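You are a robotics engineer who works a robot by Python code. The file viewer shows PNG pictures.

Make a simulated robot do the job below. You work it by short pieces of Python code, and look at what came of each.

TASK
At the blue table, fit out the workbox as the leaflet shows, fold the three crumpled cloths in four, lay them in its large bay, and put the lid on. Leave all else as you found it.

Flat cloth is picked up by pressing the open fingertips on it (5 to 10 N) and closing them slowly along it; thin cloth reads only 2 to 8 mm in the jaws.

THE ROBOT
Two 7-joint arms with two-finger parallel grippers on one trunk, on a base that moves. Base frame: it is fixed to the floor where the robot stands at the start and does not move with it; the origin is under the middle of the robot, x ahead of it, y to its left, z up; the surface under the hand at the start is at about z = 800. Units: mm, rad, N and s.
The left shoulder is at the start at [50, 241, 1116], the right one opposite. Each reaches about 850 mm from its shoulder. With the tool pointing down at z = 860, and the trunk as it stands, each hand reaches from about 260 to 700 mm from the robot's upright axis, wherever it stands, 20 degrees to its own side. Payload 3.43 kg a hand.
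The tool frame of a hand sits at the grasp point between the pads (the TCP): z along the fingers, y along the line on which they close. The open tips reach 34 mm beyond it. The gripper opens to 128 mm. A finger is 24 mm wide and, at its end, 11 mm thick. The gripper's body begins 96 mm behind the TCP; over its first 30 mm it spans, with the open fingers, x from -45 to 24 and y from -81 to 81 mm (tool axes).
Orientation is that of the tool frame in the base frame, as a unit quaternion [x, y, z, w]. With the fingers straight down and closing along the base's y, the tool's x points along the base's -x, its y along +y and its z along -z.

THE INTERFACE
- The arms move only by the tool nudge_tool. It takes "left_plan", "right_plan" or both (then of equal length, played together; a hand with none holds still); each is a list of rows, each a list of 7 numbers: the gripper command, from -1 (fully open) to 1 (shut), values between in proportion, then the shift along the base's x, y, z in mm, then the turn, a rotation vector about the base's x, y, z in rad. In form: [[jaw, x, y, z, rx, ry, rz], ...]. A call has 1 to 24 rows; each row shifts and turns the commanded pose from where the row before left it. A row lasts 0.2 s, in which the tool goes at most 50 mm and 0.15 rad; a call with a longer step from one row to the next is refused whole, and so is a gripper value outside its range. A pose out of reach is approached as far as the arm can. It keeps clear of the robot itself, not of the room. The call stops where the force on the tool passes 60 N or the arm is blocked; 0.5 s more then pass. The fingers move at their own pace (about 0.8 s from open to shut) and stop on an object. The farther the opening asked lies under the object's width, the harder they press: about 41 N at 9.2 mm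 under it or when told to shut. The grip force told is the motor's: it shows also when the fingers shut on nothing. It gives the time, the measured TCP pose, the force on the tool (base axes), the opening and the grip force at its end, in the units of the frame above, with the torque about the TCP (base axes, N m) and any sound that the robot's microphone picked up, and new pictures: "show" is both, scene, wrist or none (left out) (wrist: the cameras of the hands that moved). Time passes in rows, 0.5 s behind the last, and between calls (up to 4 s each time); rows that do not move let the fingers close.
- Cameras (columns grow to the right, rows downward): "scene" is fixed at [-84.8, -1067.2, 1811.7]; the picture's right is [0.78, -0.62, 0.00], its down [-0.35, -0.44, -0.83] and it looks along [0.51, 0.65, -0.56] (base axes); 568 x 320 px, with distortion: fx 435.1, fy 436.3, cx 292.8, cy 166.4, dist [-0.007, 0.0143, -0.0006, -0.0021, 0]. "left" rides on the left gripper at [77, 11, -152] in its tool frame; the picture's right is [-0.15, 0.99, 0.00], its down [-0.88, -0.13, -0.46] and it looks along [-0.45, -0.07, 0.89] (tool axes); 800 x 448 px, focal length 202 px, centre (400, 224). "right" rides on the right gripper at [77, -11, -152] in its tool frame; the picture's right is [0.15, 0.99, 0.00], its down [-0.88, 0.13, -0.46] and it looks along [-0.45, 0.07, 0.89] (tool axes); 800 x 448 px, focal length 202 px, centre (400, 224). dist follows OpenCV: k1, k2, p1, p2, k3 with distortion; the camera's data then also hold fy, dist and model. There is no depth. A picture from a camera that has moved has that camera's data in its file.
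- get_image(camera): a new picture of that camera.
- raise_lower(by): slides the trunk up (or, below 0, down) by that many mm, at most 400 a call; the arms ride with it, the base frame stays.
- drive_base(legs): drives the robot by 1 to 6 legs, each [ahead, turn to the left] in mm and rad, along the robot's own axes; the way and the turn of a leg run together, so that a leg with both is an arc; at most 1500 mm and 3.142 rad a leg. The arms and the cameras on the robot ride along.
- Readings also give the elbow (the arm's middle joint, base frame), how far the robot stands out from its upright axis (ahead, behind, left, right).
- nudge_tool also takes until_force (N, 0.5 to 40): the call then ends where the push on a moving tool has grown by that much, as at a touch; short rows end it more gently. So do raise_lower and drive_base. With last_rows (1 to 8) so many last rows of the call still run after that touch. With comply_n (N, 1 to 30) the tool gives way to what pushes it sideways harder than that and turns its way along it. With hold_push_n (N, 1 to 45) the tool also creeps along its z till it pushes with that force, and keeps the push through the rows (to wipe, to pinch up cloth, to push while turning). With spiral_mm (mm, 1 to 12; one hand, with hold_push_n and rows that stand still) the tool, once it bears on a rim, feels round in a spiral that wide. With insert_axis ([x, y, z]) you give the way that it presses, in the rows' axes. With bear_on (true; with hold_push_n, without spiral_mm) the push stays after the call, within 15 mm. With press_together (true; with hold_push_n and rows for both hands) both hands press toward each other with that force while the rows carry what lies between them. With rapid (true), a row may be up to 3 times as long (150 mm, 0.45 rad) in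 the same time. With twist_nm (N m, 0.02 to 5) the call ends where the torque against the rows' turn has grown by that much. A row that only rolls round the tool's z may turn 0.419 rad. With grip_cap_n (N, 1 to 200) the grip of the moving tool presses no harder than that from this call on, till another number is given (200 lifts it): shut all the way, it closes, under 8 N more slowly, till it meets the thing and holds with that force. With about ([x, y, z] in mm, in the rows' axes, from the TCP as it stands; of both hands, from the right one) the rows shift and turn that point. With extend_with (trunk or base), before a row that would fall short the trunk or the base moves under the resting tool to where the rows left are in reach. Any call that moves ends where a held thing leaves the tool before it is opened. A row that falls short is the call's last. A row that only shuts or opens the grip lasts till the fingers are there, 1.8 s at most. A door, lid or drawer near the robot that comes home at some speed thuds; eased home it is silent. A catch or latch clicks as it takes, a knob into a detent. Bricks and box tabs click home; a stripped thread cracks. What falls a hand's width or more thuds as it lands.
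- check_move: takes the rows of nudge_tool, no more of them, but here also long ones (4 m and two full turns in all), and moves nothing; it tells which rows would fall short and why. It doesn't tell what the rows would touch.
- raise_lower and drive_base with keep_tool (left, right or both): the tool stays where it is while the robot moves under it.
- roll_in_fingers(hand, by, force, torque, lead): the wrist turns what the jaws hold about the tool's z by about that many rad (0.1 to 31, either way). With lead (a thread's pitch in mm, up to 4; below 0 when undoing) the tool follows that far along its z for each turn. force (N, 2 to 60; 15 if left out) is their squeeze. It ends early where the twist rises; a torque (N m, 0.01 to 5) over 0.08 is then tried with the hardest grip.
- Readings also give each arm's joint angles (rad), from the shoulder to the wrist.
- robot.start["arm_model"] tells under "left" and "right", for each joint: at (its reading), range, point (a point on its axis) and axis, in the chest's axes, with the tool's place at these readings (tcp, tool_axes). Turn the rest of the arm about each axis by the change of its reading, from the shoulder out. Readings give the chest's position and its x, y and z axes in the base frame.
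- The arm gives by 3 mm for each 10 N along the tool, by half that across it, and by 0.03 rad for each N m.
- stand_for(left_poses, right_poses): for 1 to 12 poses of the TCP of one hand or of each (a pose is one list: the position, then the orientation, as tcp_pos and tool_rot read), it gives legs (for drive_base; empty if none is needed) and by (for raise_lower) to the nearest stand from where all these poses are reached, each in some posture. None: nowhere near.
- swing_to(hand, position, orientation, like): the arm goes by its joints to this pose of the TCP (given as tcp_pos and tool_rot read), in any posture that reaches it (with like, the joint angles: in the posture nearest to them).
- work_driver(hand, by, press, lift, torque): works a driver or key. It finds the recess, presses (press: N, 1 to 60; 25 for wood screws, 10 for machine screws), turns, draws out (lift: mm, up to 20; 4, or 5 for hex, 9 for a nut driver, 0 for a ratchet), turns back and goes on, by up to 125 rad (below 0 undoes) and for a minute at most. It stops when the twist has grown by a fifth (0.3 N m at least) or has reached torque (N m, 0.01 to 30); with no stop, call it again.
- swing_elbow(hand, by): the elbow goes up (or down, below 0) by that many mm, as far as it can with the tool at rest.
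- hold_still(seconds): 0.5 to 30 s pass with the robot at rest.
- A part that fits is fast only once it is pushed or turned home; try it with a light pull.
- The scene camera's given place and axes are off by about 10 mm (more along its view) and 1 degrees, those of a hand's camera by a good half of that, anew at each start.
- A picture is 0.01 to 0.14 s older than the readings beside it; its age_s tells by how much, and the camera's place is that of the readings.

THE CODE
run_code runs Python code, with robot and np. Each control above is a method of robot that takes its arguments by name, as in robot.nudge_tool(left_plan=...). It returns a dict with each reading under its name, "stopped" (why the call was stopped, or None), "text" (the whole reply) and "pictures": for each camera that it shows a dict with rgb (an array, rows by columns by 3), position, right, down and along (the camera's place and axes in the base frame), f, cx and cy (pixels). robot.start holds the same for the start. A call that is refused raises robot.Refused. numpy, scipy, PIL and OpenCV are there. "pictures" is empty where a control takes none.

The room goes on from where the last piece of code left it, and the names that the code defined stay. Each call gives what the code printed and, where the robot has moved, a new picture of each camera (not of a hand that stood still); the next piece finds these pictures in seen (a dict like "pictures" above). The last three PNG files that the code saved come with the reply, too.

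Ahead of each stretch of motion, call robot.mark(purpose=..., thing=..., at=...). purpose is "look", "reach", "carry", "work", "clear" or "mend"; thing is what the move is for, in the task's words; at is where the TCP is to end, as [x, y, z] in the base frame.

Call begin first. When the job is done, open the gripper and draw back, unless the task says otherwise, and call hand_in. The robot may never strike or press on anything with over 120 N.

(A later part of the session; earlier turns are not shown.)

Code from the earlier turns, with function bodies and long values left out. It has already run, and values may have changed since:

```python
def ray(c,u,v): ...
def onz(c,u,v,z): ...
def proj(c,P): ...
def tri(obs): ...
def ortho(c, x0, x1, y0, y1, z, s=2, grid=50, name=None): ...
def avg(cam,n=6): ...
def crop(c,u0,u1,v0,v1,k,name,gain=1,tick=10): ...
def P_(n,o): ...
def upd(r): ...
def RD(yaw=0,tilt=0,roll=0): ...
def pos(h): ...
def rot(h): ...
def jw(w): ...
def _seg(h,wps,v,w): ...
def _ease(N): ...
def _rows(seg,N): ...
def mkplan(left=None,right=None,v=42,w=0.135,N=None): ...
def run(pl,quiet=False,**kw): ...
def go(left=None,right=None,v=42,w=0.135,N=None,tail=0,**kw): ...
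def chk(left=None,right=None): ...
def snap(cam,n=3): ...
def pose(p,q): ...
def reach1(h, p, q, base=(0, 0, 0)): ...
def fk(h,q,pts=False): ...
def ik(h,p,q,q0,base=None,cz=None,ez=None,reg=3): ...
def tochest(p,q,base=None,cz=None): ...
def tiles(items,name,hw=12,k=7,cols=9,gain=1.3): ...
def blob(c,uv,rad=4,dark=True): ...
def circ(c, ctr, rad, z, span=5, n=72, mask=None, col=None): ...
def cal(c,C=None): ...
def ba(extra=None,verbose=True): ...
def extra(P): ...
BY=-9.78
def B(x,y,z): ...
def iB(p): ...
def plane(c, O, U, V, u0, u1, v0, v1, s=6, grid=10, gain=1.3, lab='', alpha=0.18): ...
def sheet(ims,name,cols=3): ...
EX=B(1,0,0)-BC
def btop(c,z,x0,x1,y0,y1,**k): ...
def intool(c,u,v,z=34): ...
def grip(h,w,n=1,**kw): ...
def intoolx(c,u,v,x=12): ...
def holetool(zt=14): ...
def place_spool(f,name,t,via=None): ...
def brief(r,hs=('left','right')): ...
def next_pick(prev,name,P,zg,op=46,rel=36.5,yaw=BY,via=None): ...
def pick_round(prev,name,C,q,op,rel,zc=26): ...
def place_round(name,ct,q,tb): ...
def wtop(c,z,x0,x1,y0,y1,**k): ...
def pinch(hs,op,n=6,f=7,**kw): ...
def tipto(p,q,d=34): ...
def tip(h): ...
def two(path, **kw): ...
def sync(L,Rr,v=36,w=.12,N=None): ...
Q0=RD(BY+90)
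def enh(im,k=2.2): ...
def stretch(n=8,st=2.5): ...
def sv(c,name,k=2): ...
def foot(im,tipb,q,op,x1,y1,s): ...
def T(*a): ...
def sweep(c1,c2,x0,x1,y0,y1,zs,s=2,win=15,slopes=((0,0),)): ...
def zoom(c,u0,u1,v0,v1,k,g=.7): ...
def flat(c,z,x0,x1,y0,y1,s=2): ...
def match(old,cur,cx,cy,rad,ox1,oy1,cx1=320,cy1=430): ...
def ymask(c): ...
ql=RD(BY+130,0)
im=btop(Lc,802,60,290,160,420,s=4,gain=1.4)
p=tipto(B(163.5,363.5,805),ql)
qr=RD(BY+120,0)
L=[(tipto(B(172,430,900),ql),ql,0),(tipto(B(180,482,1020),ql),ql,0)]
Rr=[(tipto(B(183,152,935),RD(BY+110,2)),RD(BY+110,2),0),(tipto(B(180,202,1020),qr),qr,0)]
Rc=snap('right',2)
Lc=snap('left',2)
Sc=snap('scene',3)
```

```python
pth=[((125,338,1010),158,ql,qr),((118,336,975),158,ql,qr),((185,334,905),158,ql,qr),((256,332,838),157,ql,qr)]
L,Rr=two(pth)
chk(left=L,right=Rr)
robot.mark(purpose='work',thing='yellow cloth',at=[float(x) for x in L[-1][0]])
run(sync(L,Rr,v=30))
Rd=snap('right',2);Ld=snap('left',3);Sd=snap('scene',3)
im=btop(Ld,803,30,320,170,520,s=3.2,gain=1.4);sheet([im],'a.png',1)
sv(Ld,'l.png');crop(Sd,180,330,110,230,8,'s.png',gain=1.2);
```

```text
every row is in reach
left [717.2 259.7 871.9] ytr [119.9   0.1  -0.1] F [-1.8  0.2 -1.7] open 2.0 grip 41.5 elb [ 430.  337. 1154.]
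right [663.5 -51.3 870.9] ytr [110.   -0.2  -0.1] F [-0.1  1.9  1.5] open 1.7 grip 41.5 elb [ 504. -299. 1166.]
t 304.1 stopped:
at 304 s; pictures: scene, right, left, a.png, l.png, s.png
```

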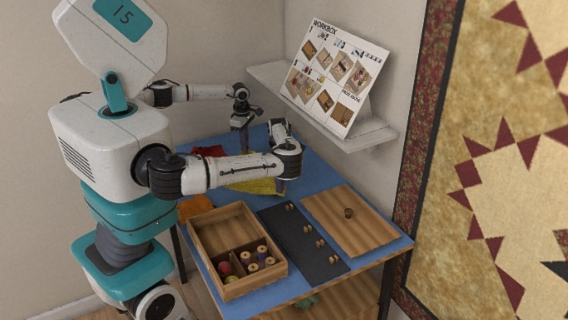

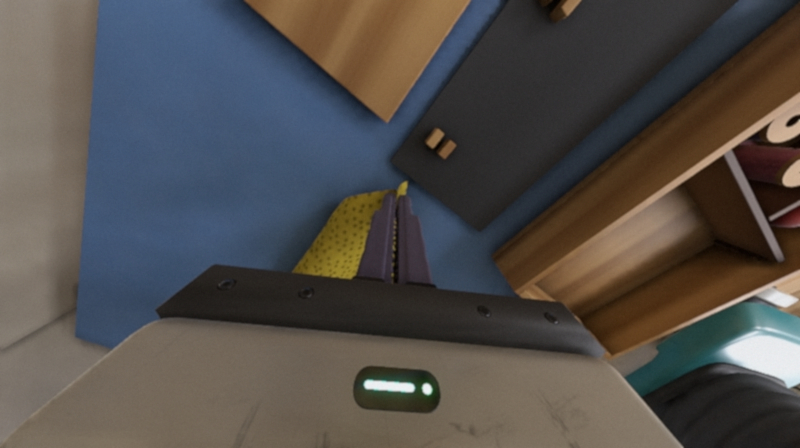

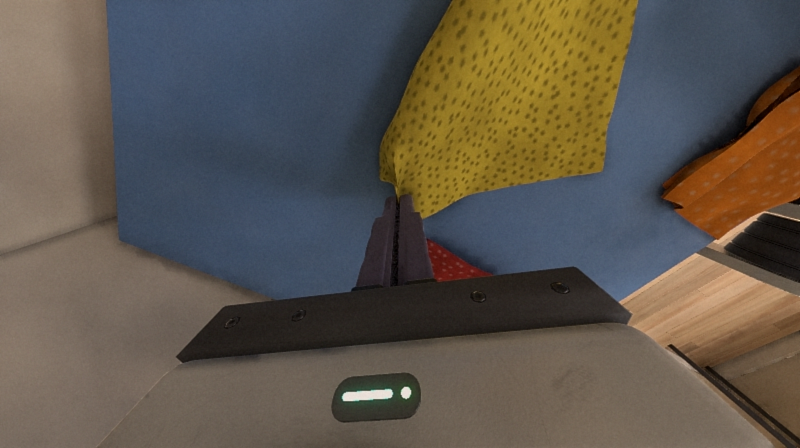

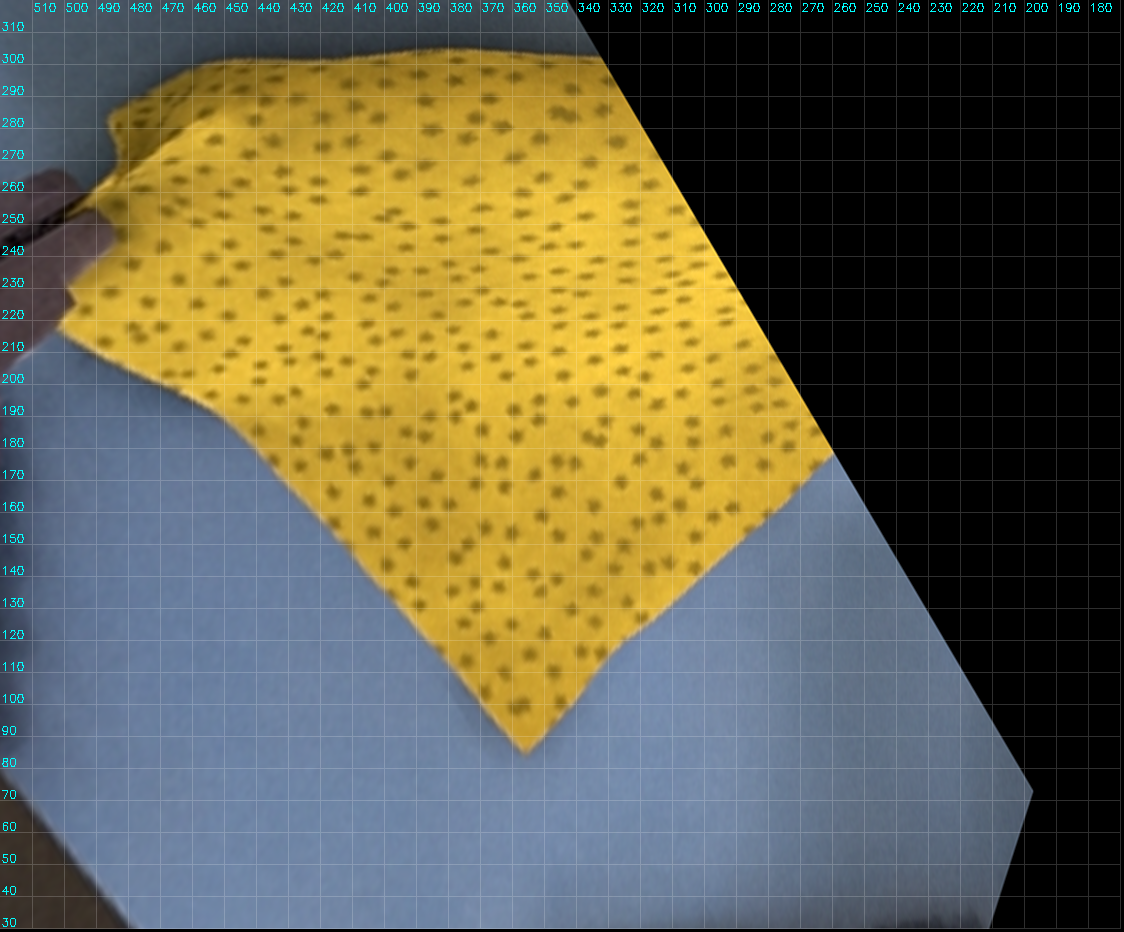

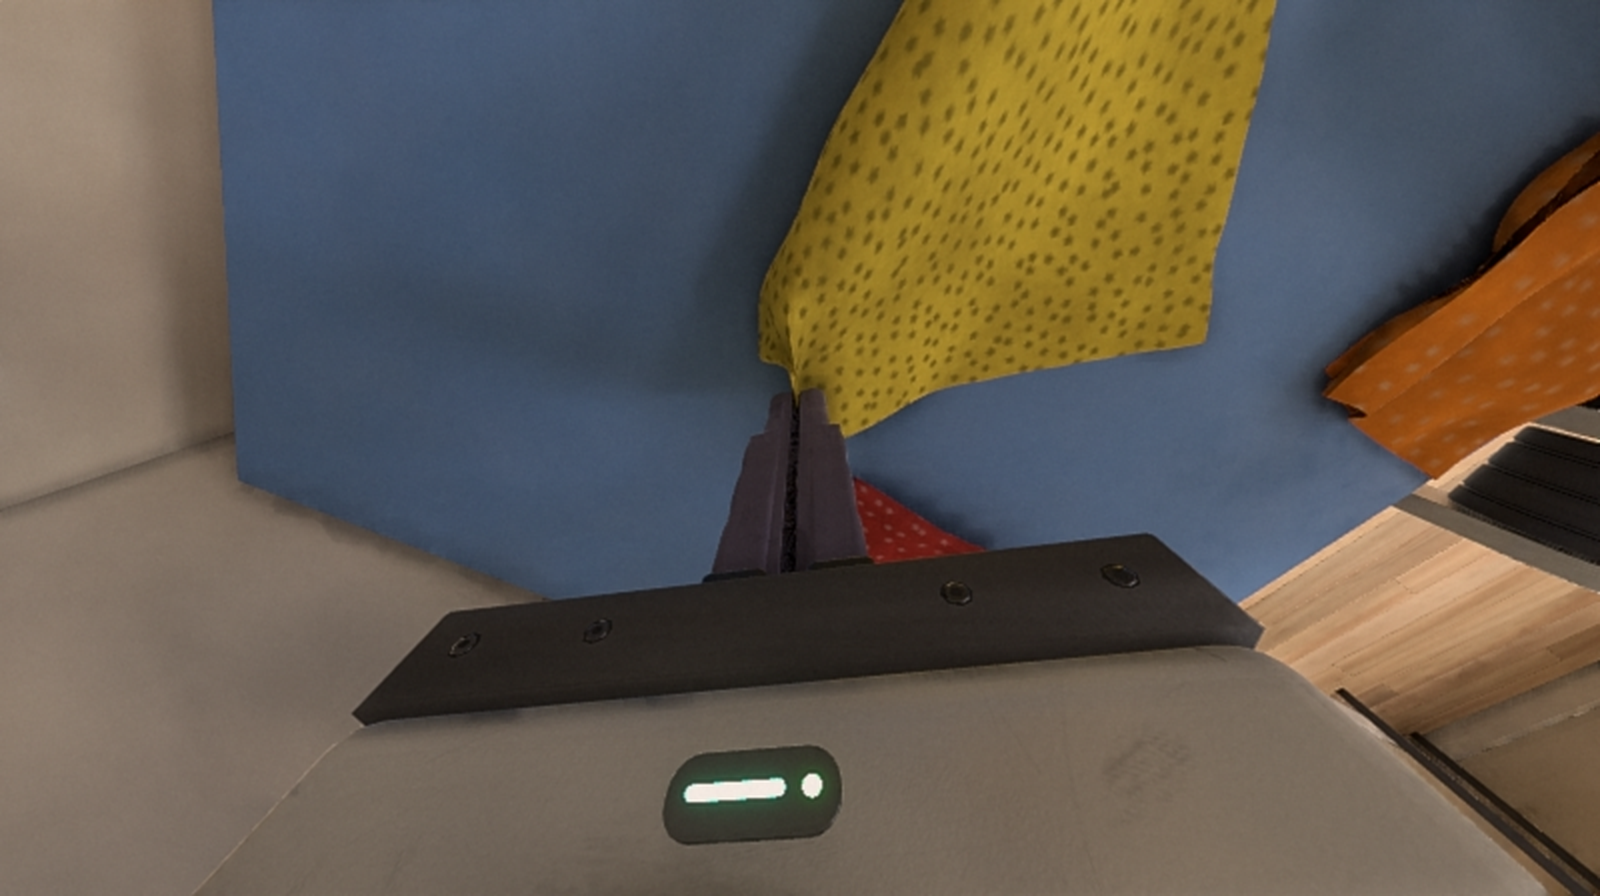

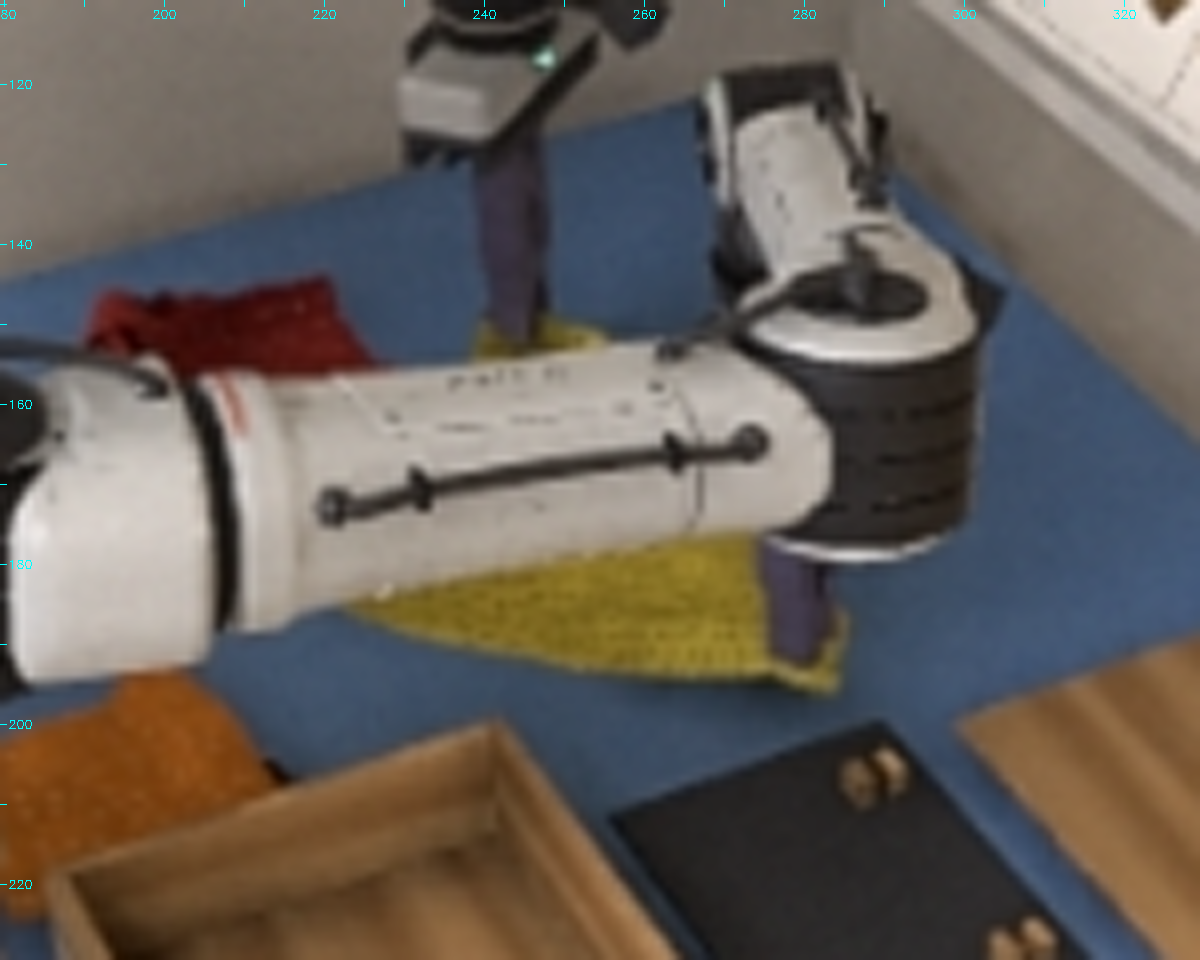

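```python
robot.mark(purpose='clear',thing='yellow cloth',at=[float(x) for x in pos('left')+[0,0,45]])
grip('left',44,n=3,quiet=True)
ql2=RD(BY+133,0)
robot.mark(purpose='reach',thing='yellow cloth',at=[float(x) for x in tipto(B(123,368,803),ql2)])
go(left=[(tipto(B(250,486,885),ql),ql,44),(tipto(B(170,415,880),ql2),ql2,44),(tipto(B(123,368,835),ql2),ql2,44)],v=40)
Lc=snap('left')
im=btop(Lc,802,50,290,220,480,s=4,gain=1.4)
foot(im,(123,368,802),ql2,44,290,480,4)
sheet([im],'a.png',1)
```

```text
left [565.8 162.6 869. ] ytr [123.5  -0.2   0.1] F [-0.4  1.2 -1. ] open 43.6 grip 0.0 elb [ 397.  409. 1147.]
t 307.7 stopped:
at 308 s; pictures: scene, left, a.png
```

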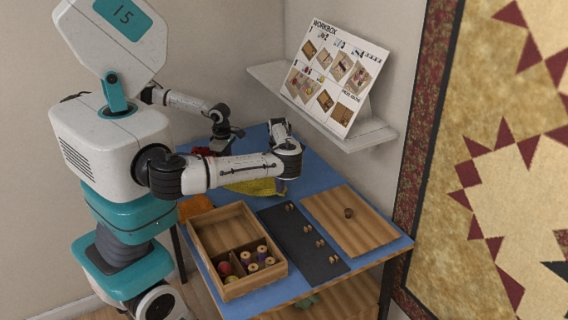

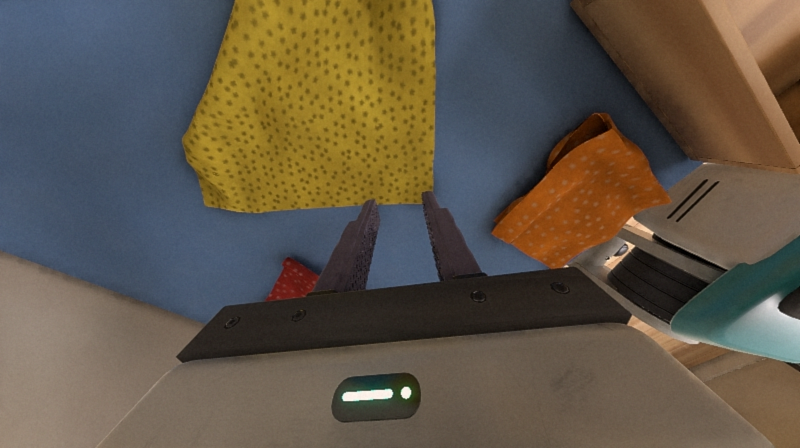

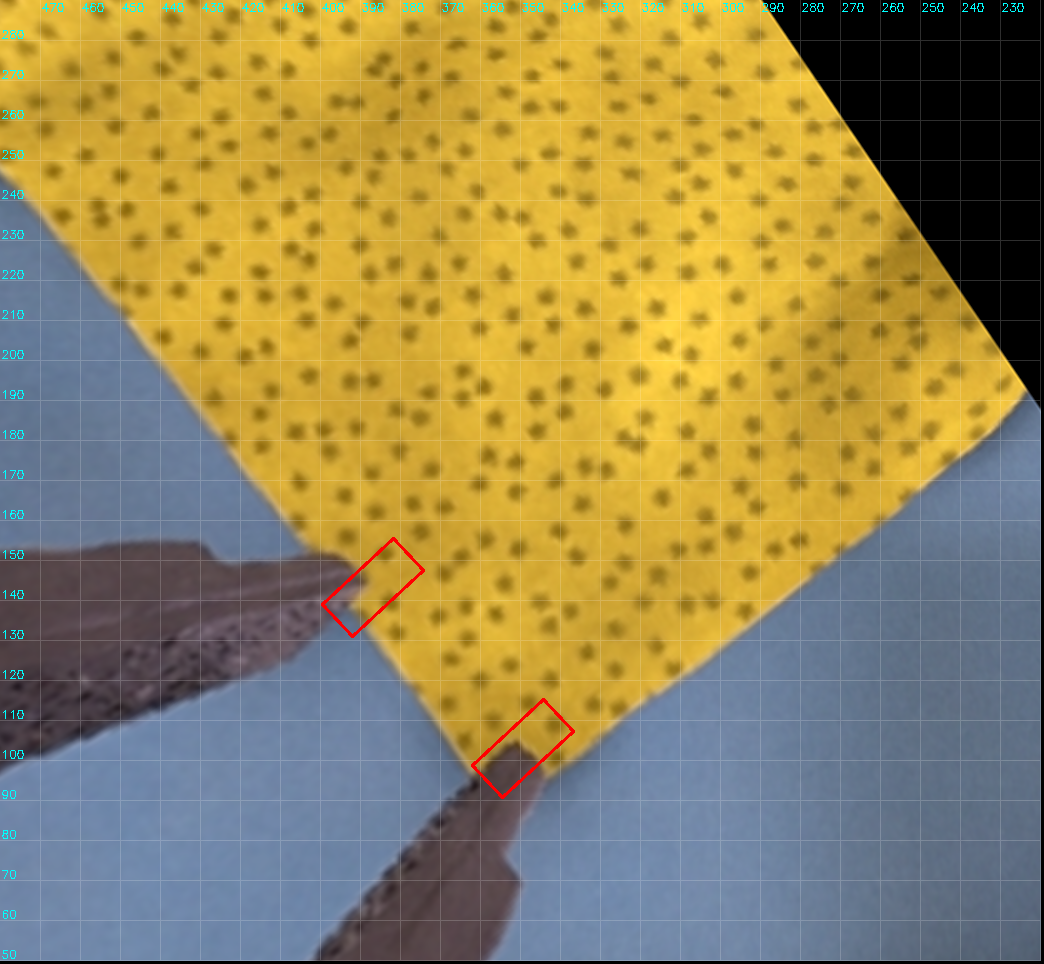

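```python
ql2=RD(BY+128.5,0)
p=tipto(B(124.5,360.5,805),ql2)
go(left=[(p+[0,0,10],ql2,44),(p,ql2,44)],v=22)
r=pinch(['left'],44,n=7,f=8.5)
print(iB(tip('left')),np.linalg.norm(tip('left')-tip('right')))
```

```text
left [566.  154.9 838.5] ytr [118.8   0.2  -0.3] F [-0.6  1.5 -1.5] open 43.6 grip 0.1 elb [ 400.  398. 1133.]
t 308.5 stopped:  
left [567.2 154.2 835.2] ytr [118.7   0.   -0.3] F [0.3 1.3 7.4] open 2.0 grip 10.2 elb [ 400.  397. 1131.]
t 321.7 stopped:  
[126.  360.6 801.2] 230.2978167038908
at 322 s; pictures: scene, left
```

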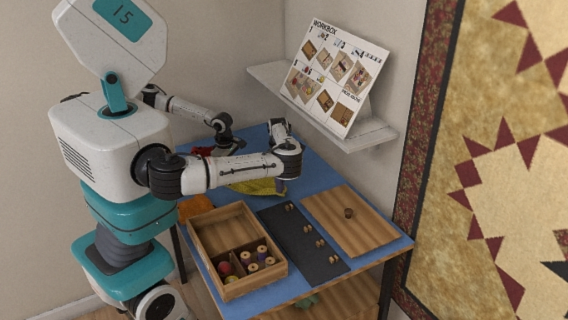

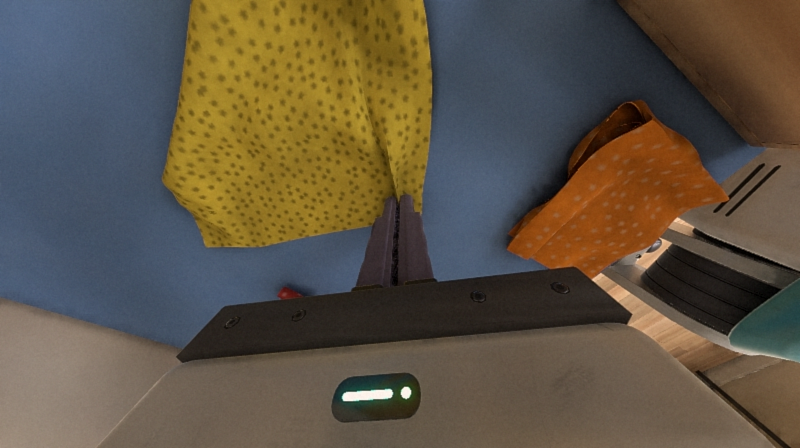

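```python
print(r['text'][:900])
qa=RD(BY+112,0)
L=[(tipto(B(135,405,900),qa),qa,0),(tipto(B(140,462,1085),Q0),Q0,0)]
Rr=[(tipto(B(220,193,915),RD(BY+108,0)),RD(BY+108,0),0),(tipto(B(140,234,1085),Q0),Q0,0)]
chk(left=L,right=Rr)
for a,b in zip(L,Rr): print(np.linalg.norm(a[0]-b[0]))
```

```text
time: 321.7
left_tcp_pos: [567.2, 154.2, 835.2]
left_tool_rot: [0.86, -0.51, 0.001, -0.002]
left_force: [0.3, 1.3, 7.4]
left_mean force: [-0.77, 0.95, 8.28]
left_wrist_torque: [-0.16, -0.33, 0.15]
left_opening: 2.0
left_gripper_force: 10.2
left_joint angles: [1.302, 0.415, -1.648, 1.559, -1.822, 1.384, -0.035]
left_elbow: [400.0, 397.0, 1131.0]
right_tcp_pos: [663.4, -51.7, 871.6]
right_tool_rot: [0.819, -0.574, 0.002, 0.0]
right_force: [0.3, 0.8, 1.2]
right_mean force: [0.28, 0.94, 1.58]
right_wrist_torque: [-0.02, 0.02, -0.08]
right_opening: 1.7
right_gripper_force: 40.7
right_joint angles: [1.424, 0.44, -1.674, 1.351, 1.471, -1.382, -0.85]
right_elbow: [504.0, -299.0, 1166.0]
left joints allow a turn about the tool's z of: [2.967, -3.142]
trunk travel left (down, up): [-381.0, 20.0]
robot x, y, heading: [122.4, 4.1, 0.14]
stands out: [600.0, 280.0, 410.0, 420.0]
chest position: [121.3
every row is in reach
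228.89735690916137
228.0
at 322 s; pictures: scene
```

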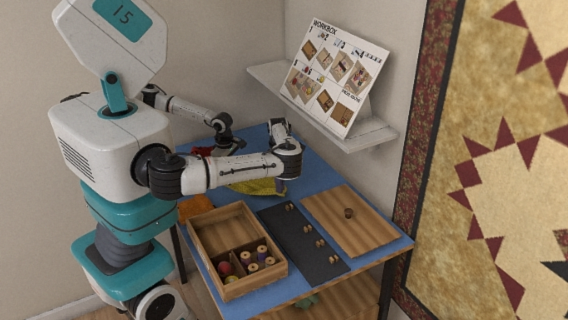

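```python
robot.mark(purpose='work',thing='yellow cloth',at=[float(x) for x in L[-1][0]])
run(sync(L,Rr,v=36))
stretch(n=5,st=2.0)
for i in range(4): robot.get_image(camera='scene')
Rc=snap('right',2);Lc=snap('left',2);Sc=snap('scene',3)
sv(Rc,'r.png');sv(Lc,'l.png');crop(Sc,180,330,80,220,8,'s.png',gain=1.2);
```

```text
left [ 596.4  252.2 1113.5] ytr [80.1 -0.   0. ] F [ 0.2  1.6 -3. ] open 2.0 grip 10.1 elb [ 374.  440. 1275.]
right [ 560.2   27.5 1118.8] ytr [80.5 -0.2 -0. ] F [ 1.  -0.4  0.1] open 1.7 grip 41.1 elb [ 504. -260. 1289.]
t 324.4 stopped:  
left [ 598.1  262.1 1113.7] ytr [80.2 -0.   0. ] F [-0.6 -0.8 -1.7] open 2.0 grip 10.8 elb [ 371.  444. 1274.]
right [ 558.4   18.1 1119.5] ytr [80.2  0.2  0. ] F [ 0.3  4.1 -0.3] open 1.7 grip 41.0 elb [ 503. -270. 1288.]
t 325.8 stopped:  
[ 138.   472.  1079.7] [ 140.3  224.9 1085.5] 247.18076282870797
at 326 s; pictures: scene, right, left, r.png, l.png, s.png
```

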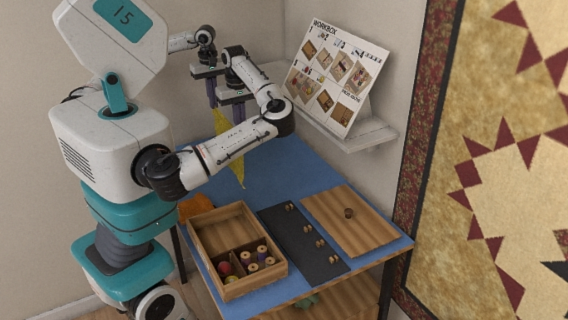

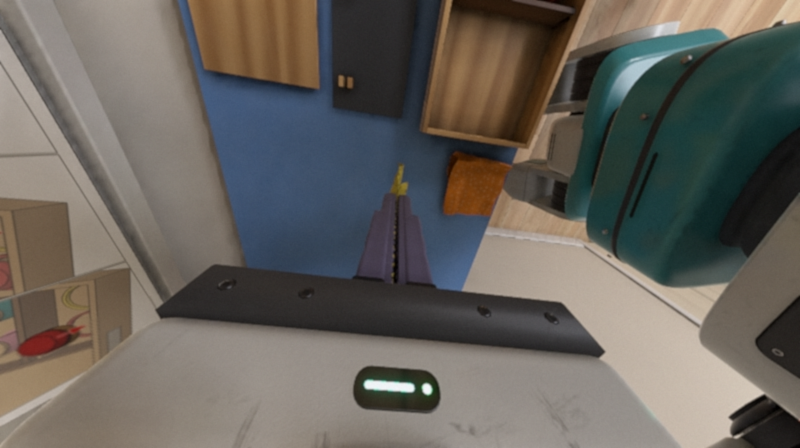

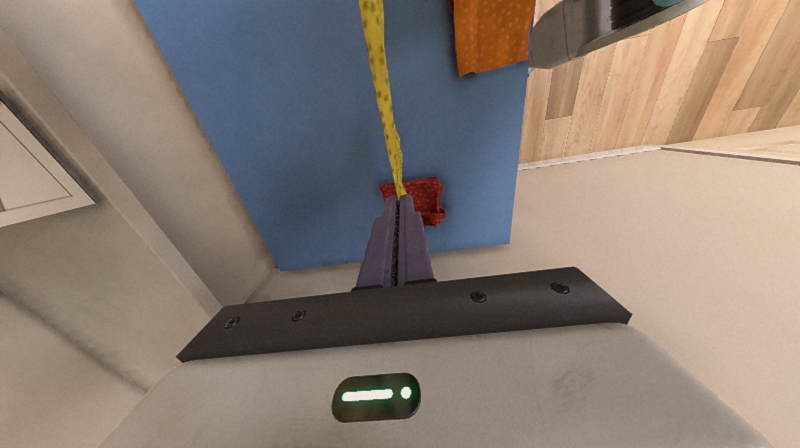

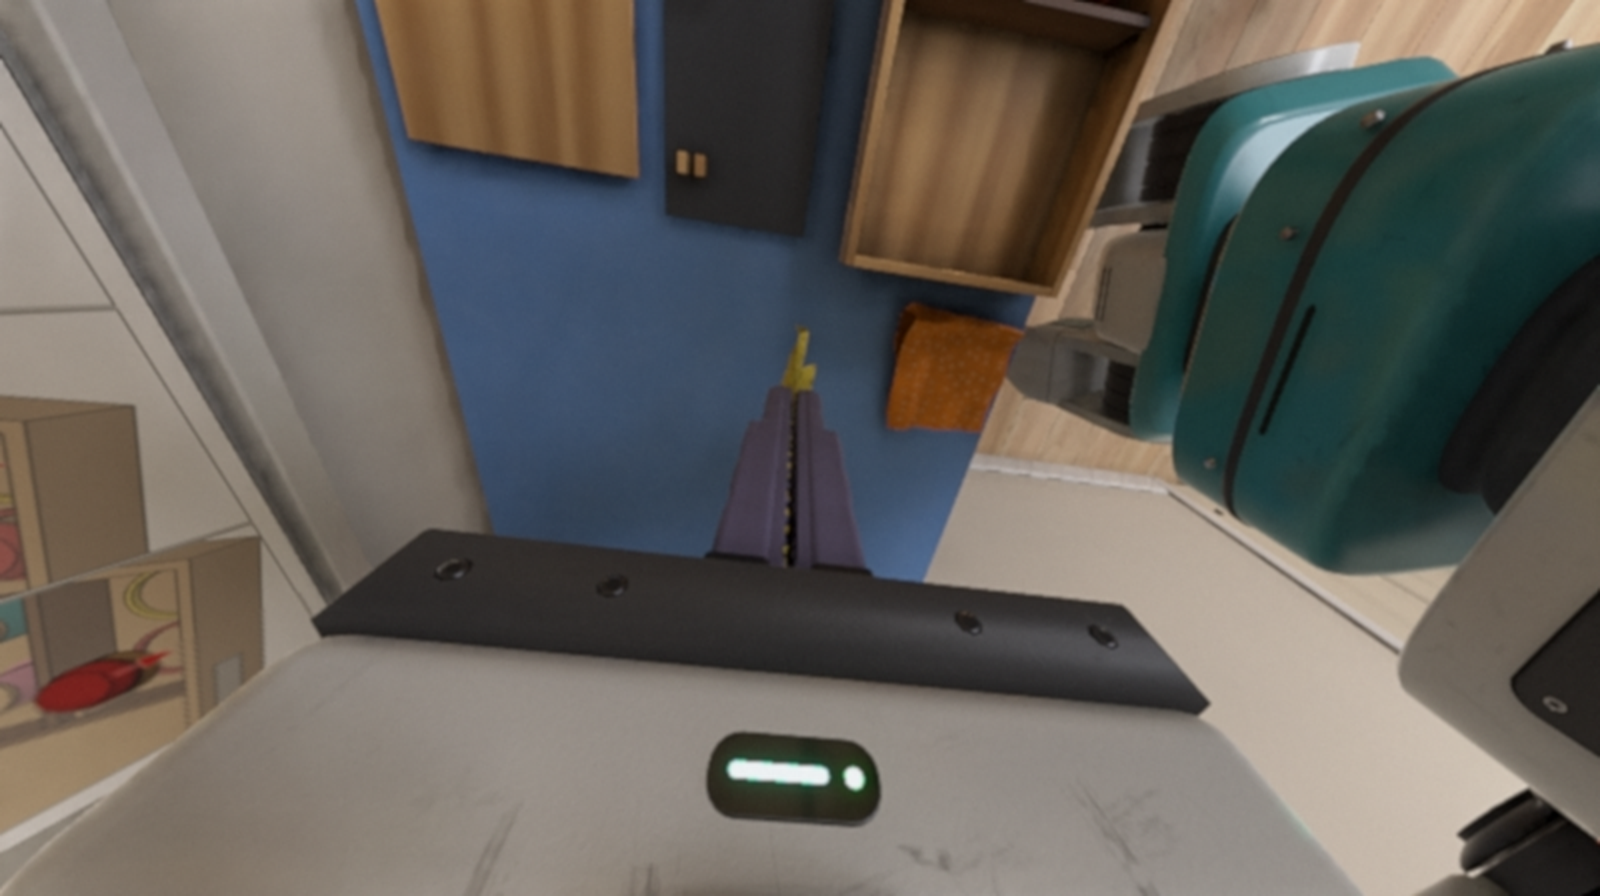

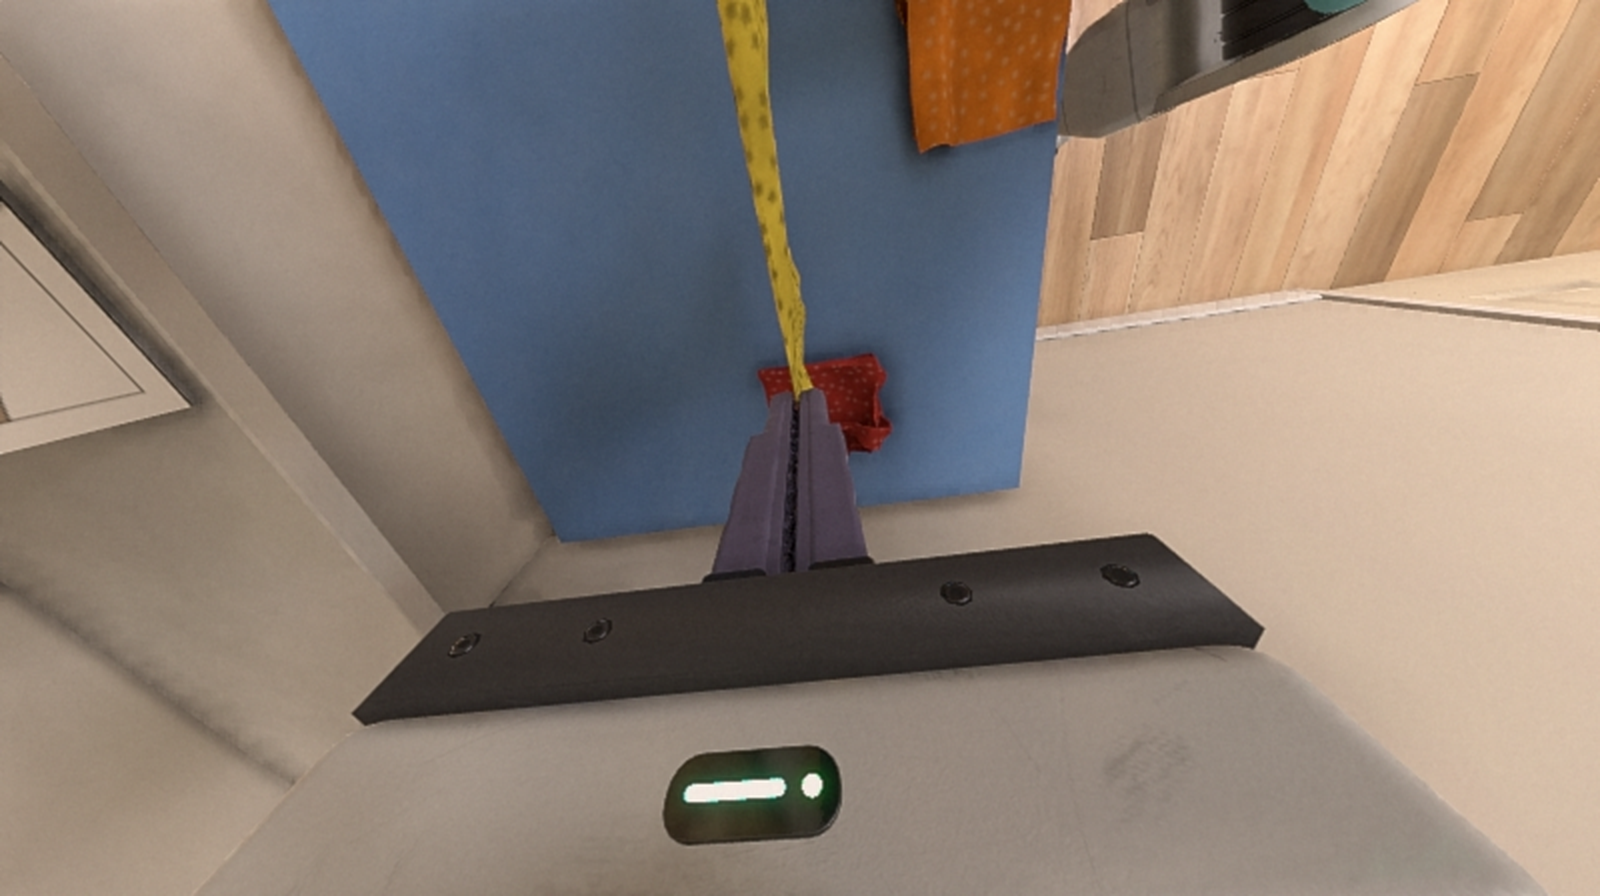

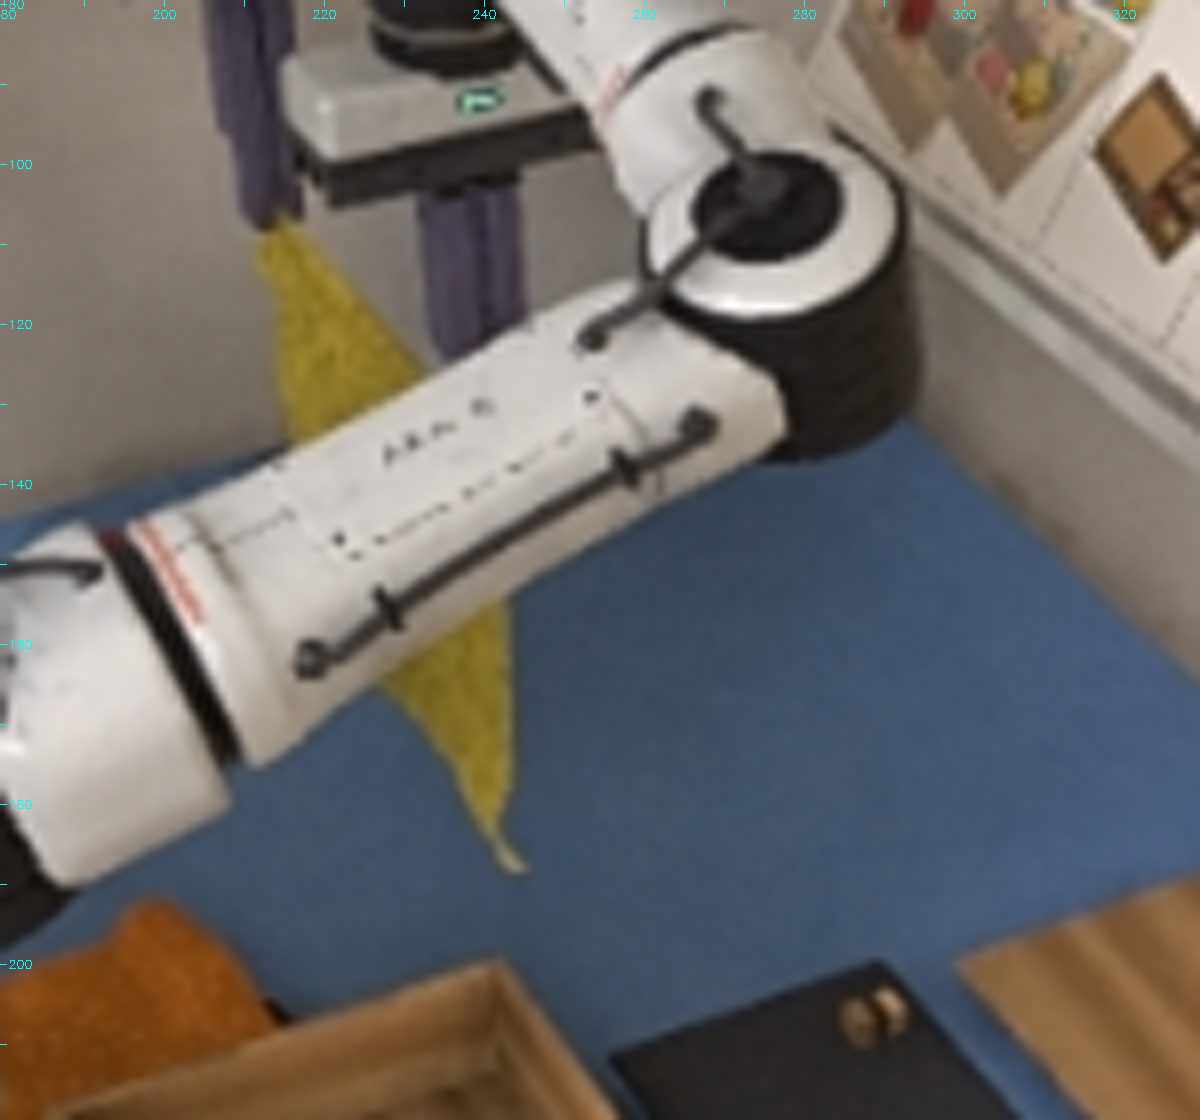

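```python
Rc=snap('right',3);Lc=snap('left',3);Sc=snap('scene',4)
a=crop(Rc,380,420,150,205,12,None,gain=1.5);b=crop(Sc,220,260,155,195,16,None,gain=1.2);c=crop(Lc,350,430,90,215,6,None,gain=1.3)
sheet([a,b,c],'a.png',3)
P,e=T((Rc,400,163),(Sc,244.5,188));print(iB(P),e)
for uv in((244.5,188),(241,182.5),(236,174),(227,166)):
    o=np.array(cal(Sc)['position']);d=ray(cal(Sc),*uv)
    for bx in(135,140,150):
        t=(bx-iB(o)[0])/(d@EX);print(uv,bx,np.round(iB(o+t*d)))
```

```text
[136.1 226.  861.3] [array([-0.4, -0.3]), array([-0.3, -0. ])]
(244.5, 188) 135 [135. 220. 866.]
(244.5, 188) 140 [140. 233. 855.]
(244.5, 188) 150 [150. 260. 833.]
(241, 182.5) 135 [135. 251. 870.]
(241, 182.5) 140 [140. 265. 859.]
(241, 182.5) 150 [150. 292. 838.]
(236, 174) 135 [135. 296. 880.]
(236, 174) 140 [140. 310. 870.]
(236, 174) 150 [150. 339. 849.]
(227, 166) 135 [135. 391. 860.]
(227, 166) 140 [140. 407. 849.]
(227, 166) 150 [150. 437. 827.]
at 326 s; pictures: a.png
```

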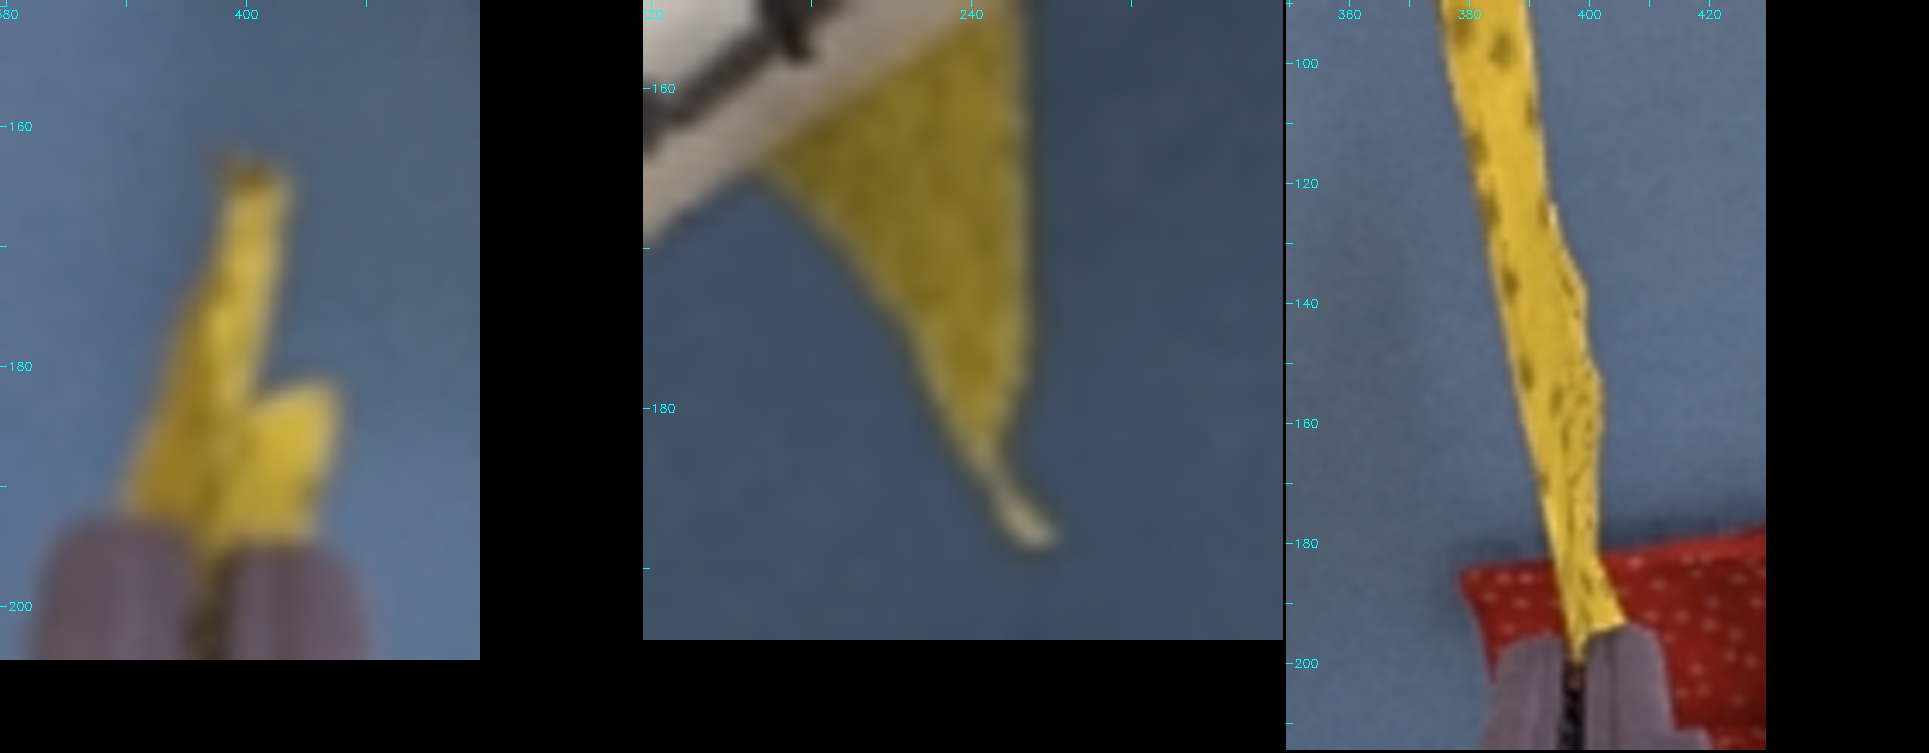

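```python
hg=122
pth=[((60,348,1062),hg,Q0,Q0),((46,348,1046),hg,Q0,Q0),((64,348,1030),hg,Q0,Q0),((108,348,1006),hg,Q0,Q0),((252,348,882),hg,Q0,Q0)]
L,Rr=two(pth)
chk(left=L,right=Rr)
robot.mark(purpose='work',thing='yellow cloth',at=[float(x) for x in L[-1][0]])
run(sync(L,Rr,v=26))
Rd=snap('right',2);Ld=snap('left',3);Sd=snap('scene',3)
sheet([btop(Ld,802,30,300,190,520,s=2.8,gain=1.4),btop(Rd,802,30,300,190,520,s=2.8,gain=1.4)],'a.png',2)
crop(Sd,180,330,110,230,8,'s.png',gain=1.2);
```

```text
every row is in reach
left [710.  240.6 915. ] ytr [80.2  0.   0.4] F [-1.5  0.8 -0.9] open 2.0 grip 10.0 elb [ 431.  346. 1180.]
right [668.6   0.  914.4] ytr [80.2 -0.2 -0. ] F [-0.7  0.4 -0.6] open 1.7 grip 41.5 elb [ 514.  -254.9 1188. ]
t 330.2 stopped:
at 330 s; pictures: scene, right, left, a.png, s.png
```

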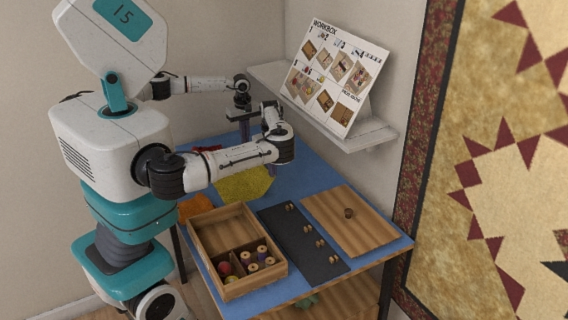

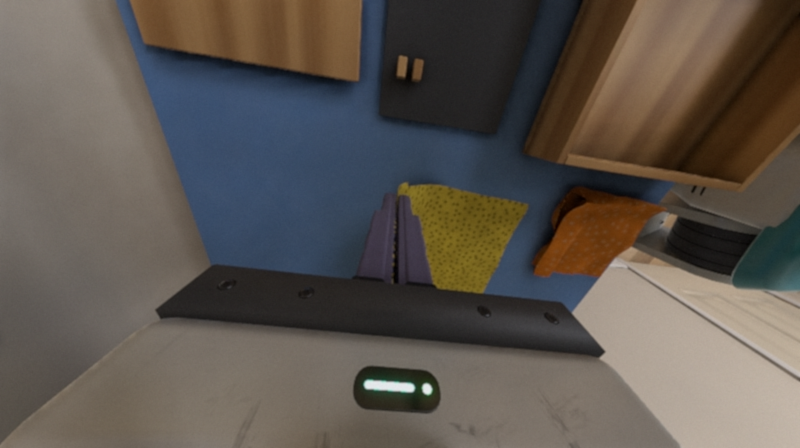

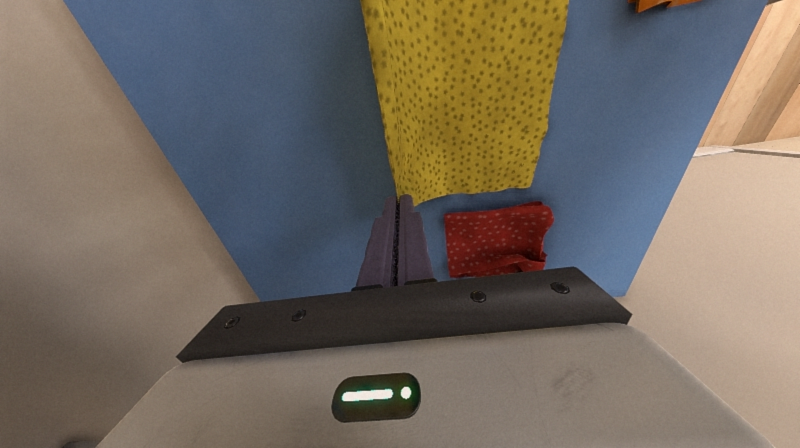

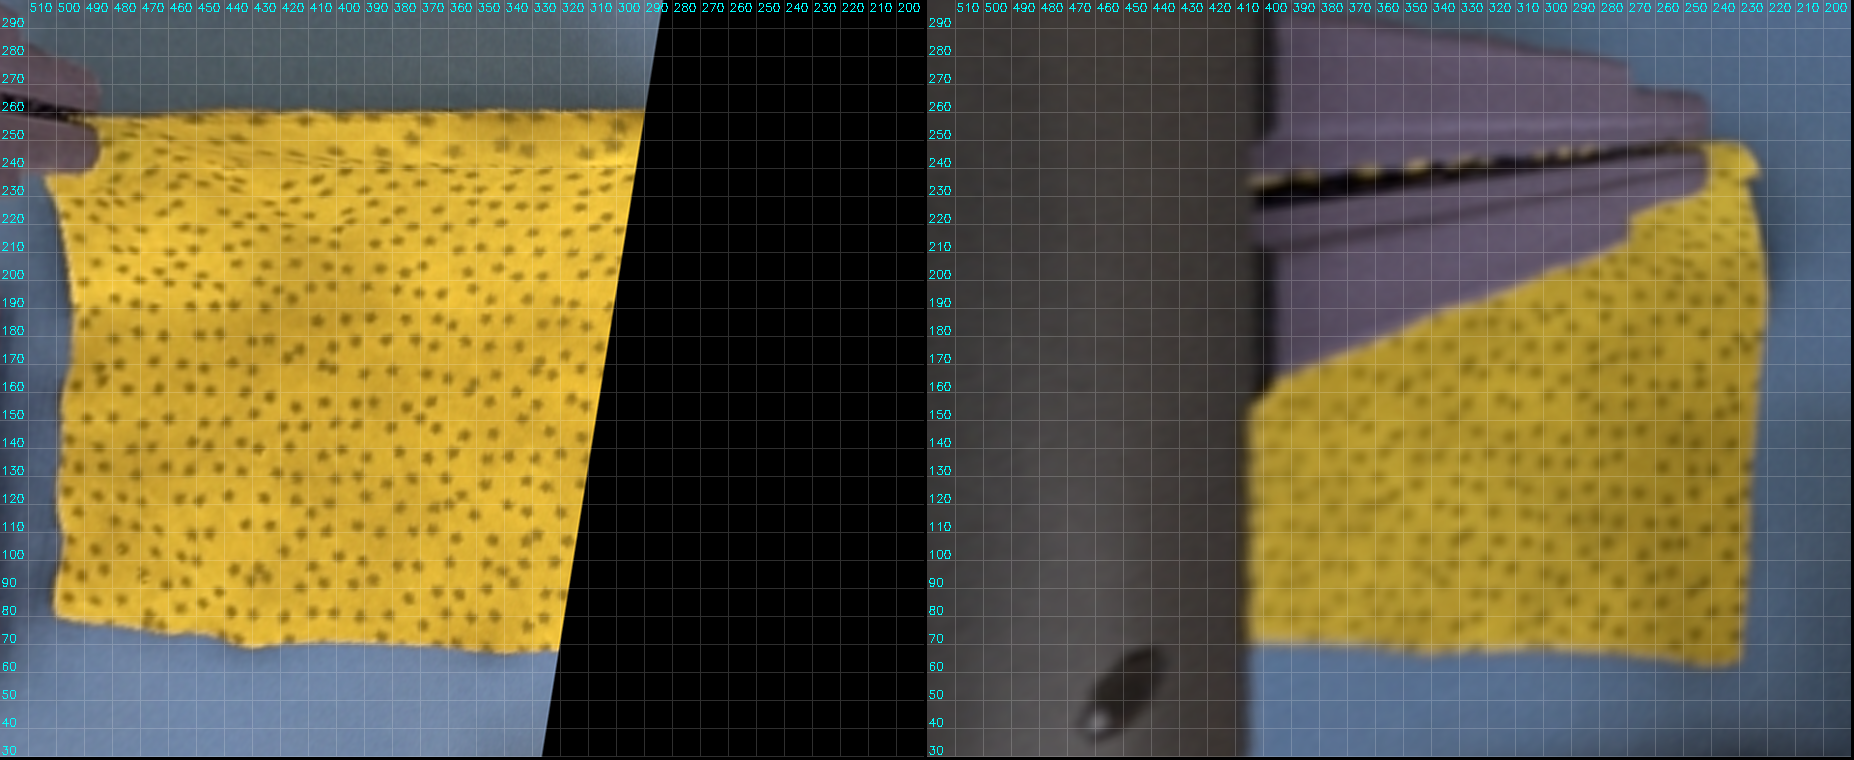

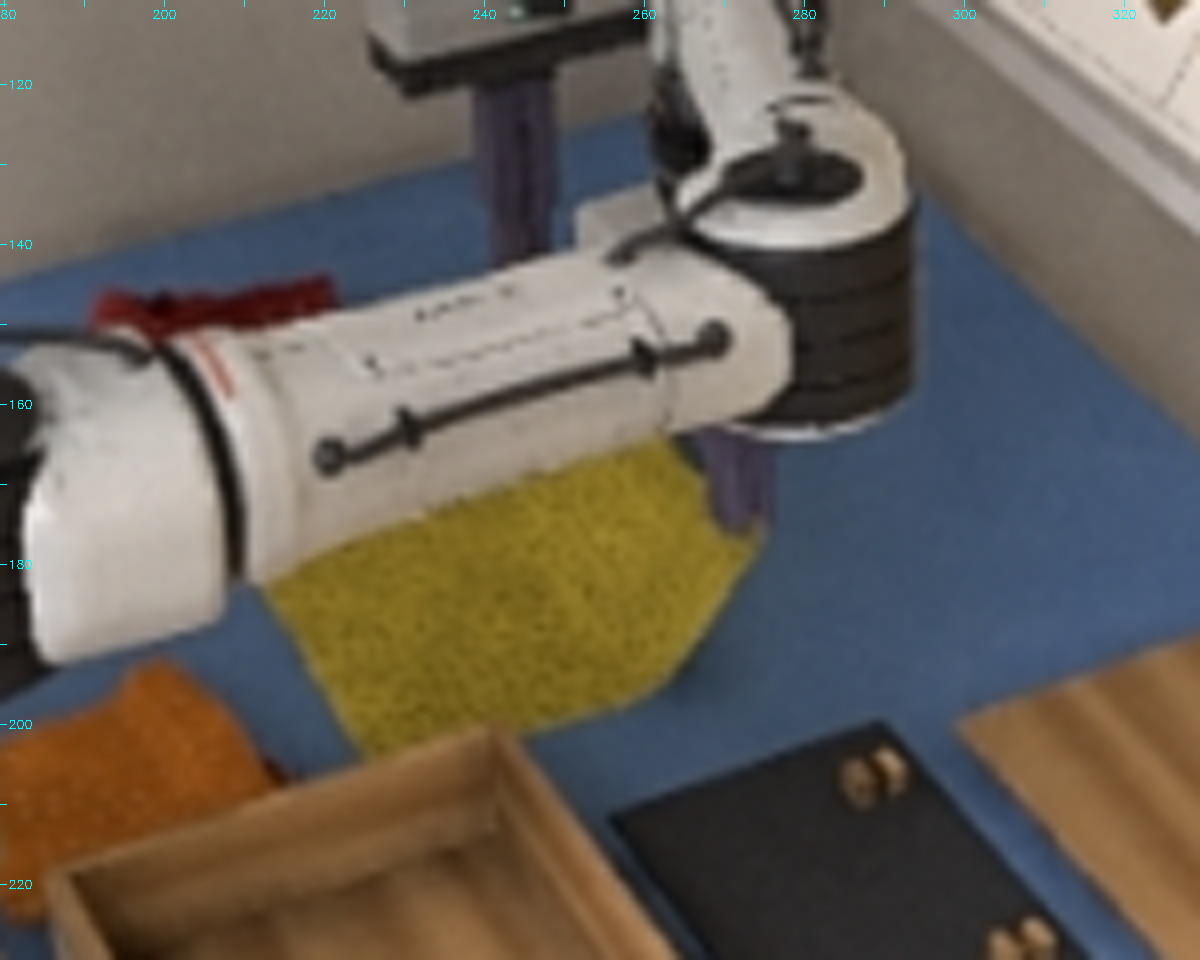

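```python
def pair(c,hg,ang):
    q=RD(BY+ang);d=np.array([np.cos(np.radians(ang)),np.sin(np.radians(ang)),0])*hg
    return (tipto(B(*(np.array(c)+d)),q),q),(tipto(B(*(np.array(c)-d)),q),q)
pp=[pair((225,351,890),122,89),pair((175,355,888),122,88),pair((130,359,860),122,87),pair((106,360.5,829),122,86.6)]
L=[p[0] for p in pp];Rr=[p[1] for p in pp]
robot.mark(purpose='work',thing='yellow cloth',at=[float(x) for x in L[-1][0]])
run(sync(L,Rr,v=24))
Rd=snap('right',2);Ld=snap('left',3);Sd=snap('scene',3)
sheet([btop(Ld,802,30,260,190,520,s=2.8,gain=1.4),btop(Rd,802,30,260,190,520,s=2.8,gain=1.4)],'a.png',2)
sv(Ld,'l.png');sv(Rd,'r.png')
```

```text
left [575.5 276.7 863.7] ytr [76.9  0.2 -0.1] F [ 0.9 -0.4 -1.8] open 2.0 grip 9.8 elb [ 354.  469. 1166.]
right [519.5  39.  864.4] ytr [77.3 -0.   0. ] F [0.2 0.3 0.9] open 1.7 grip 41.0 elb [ 511. -255. 1162.]
t 332.6 stopped:
at 333 s; pictures: scene, right, left, a.png, l.png, r.png
```

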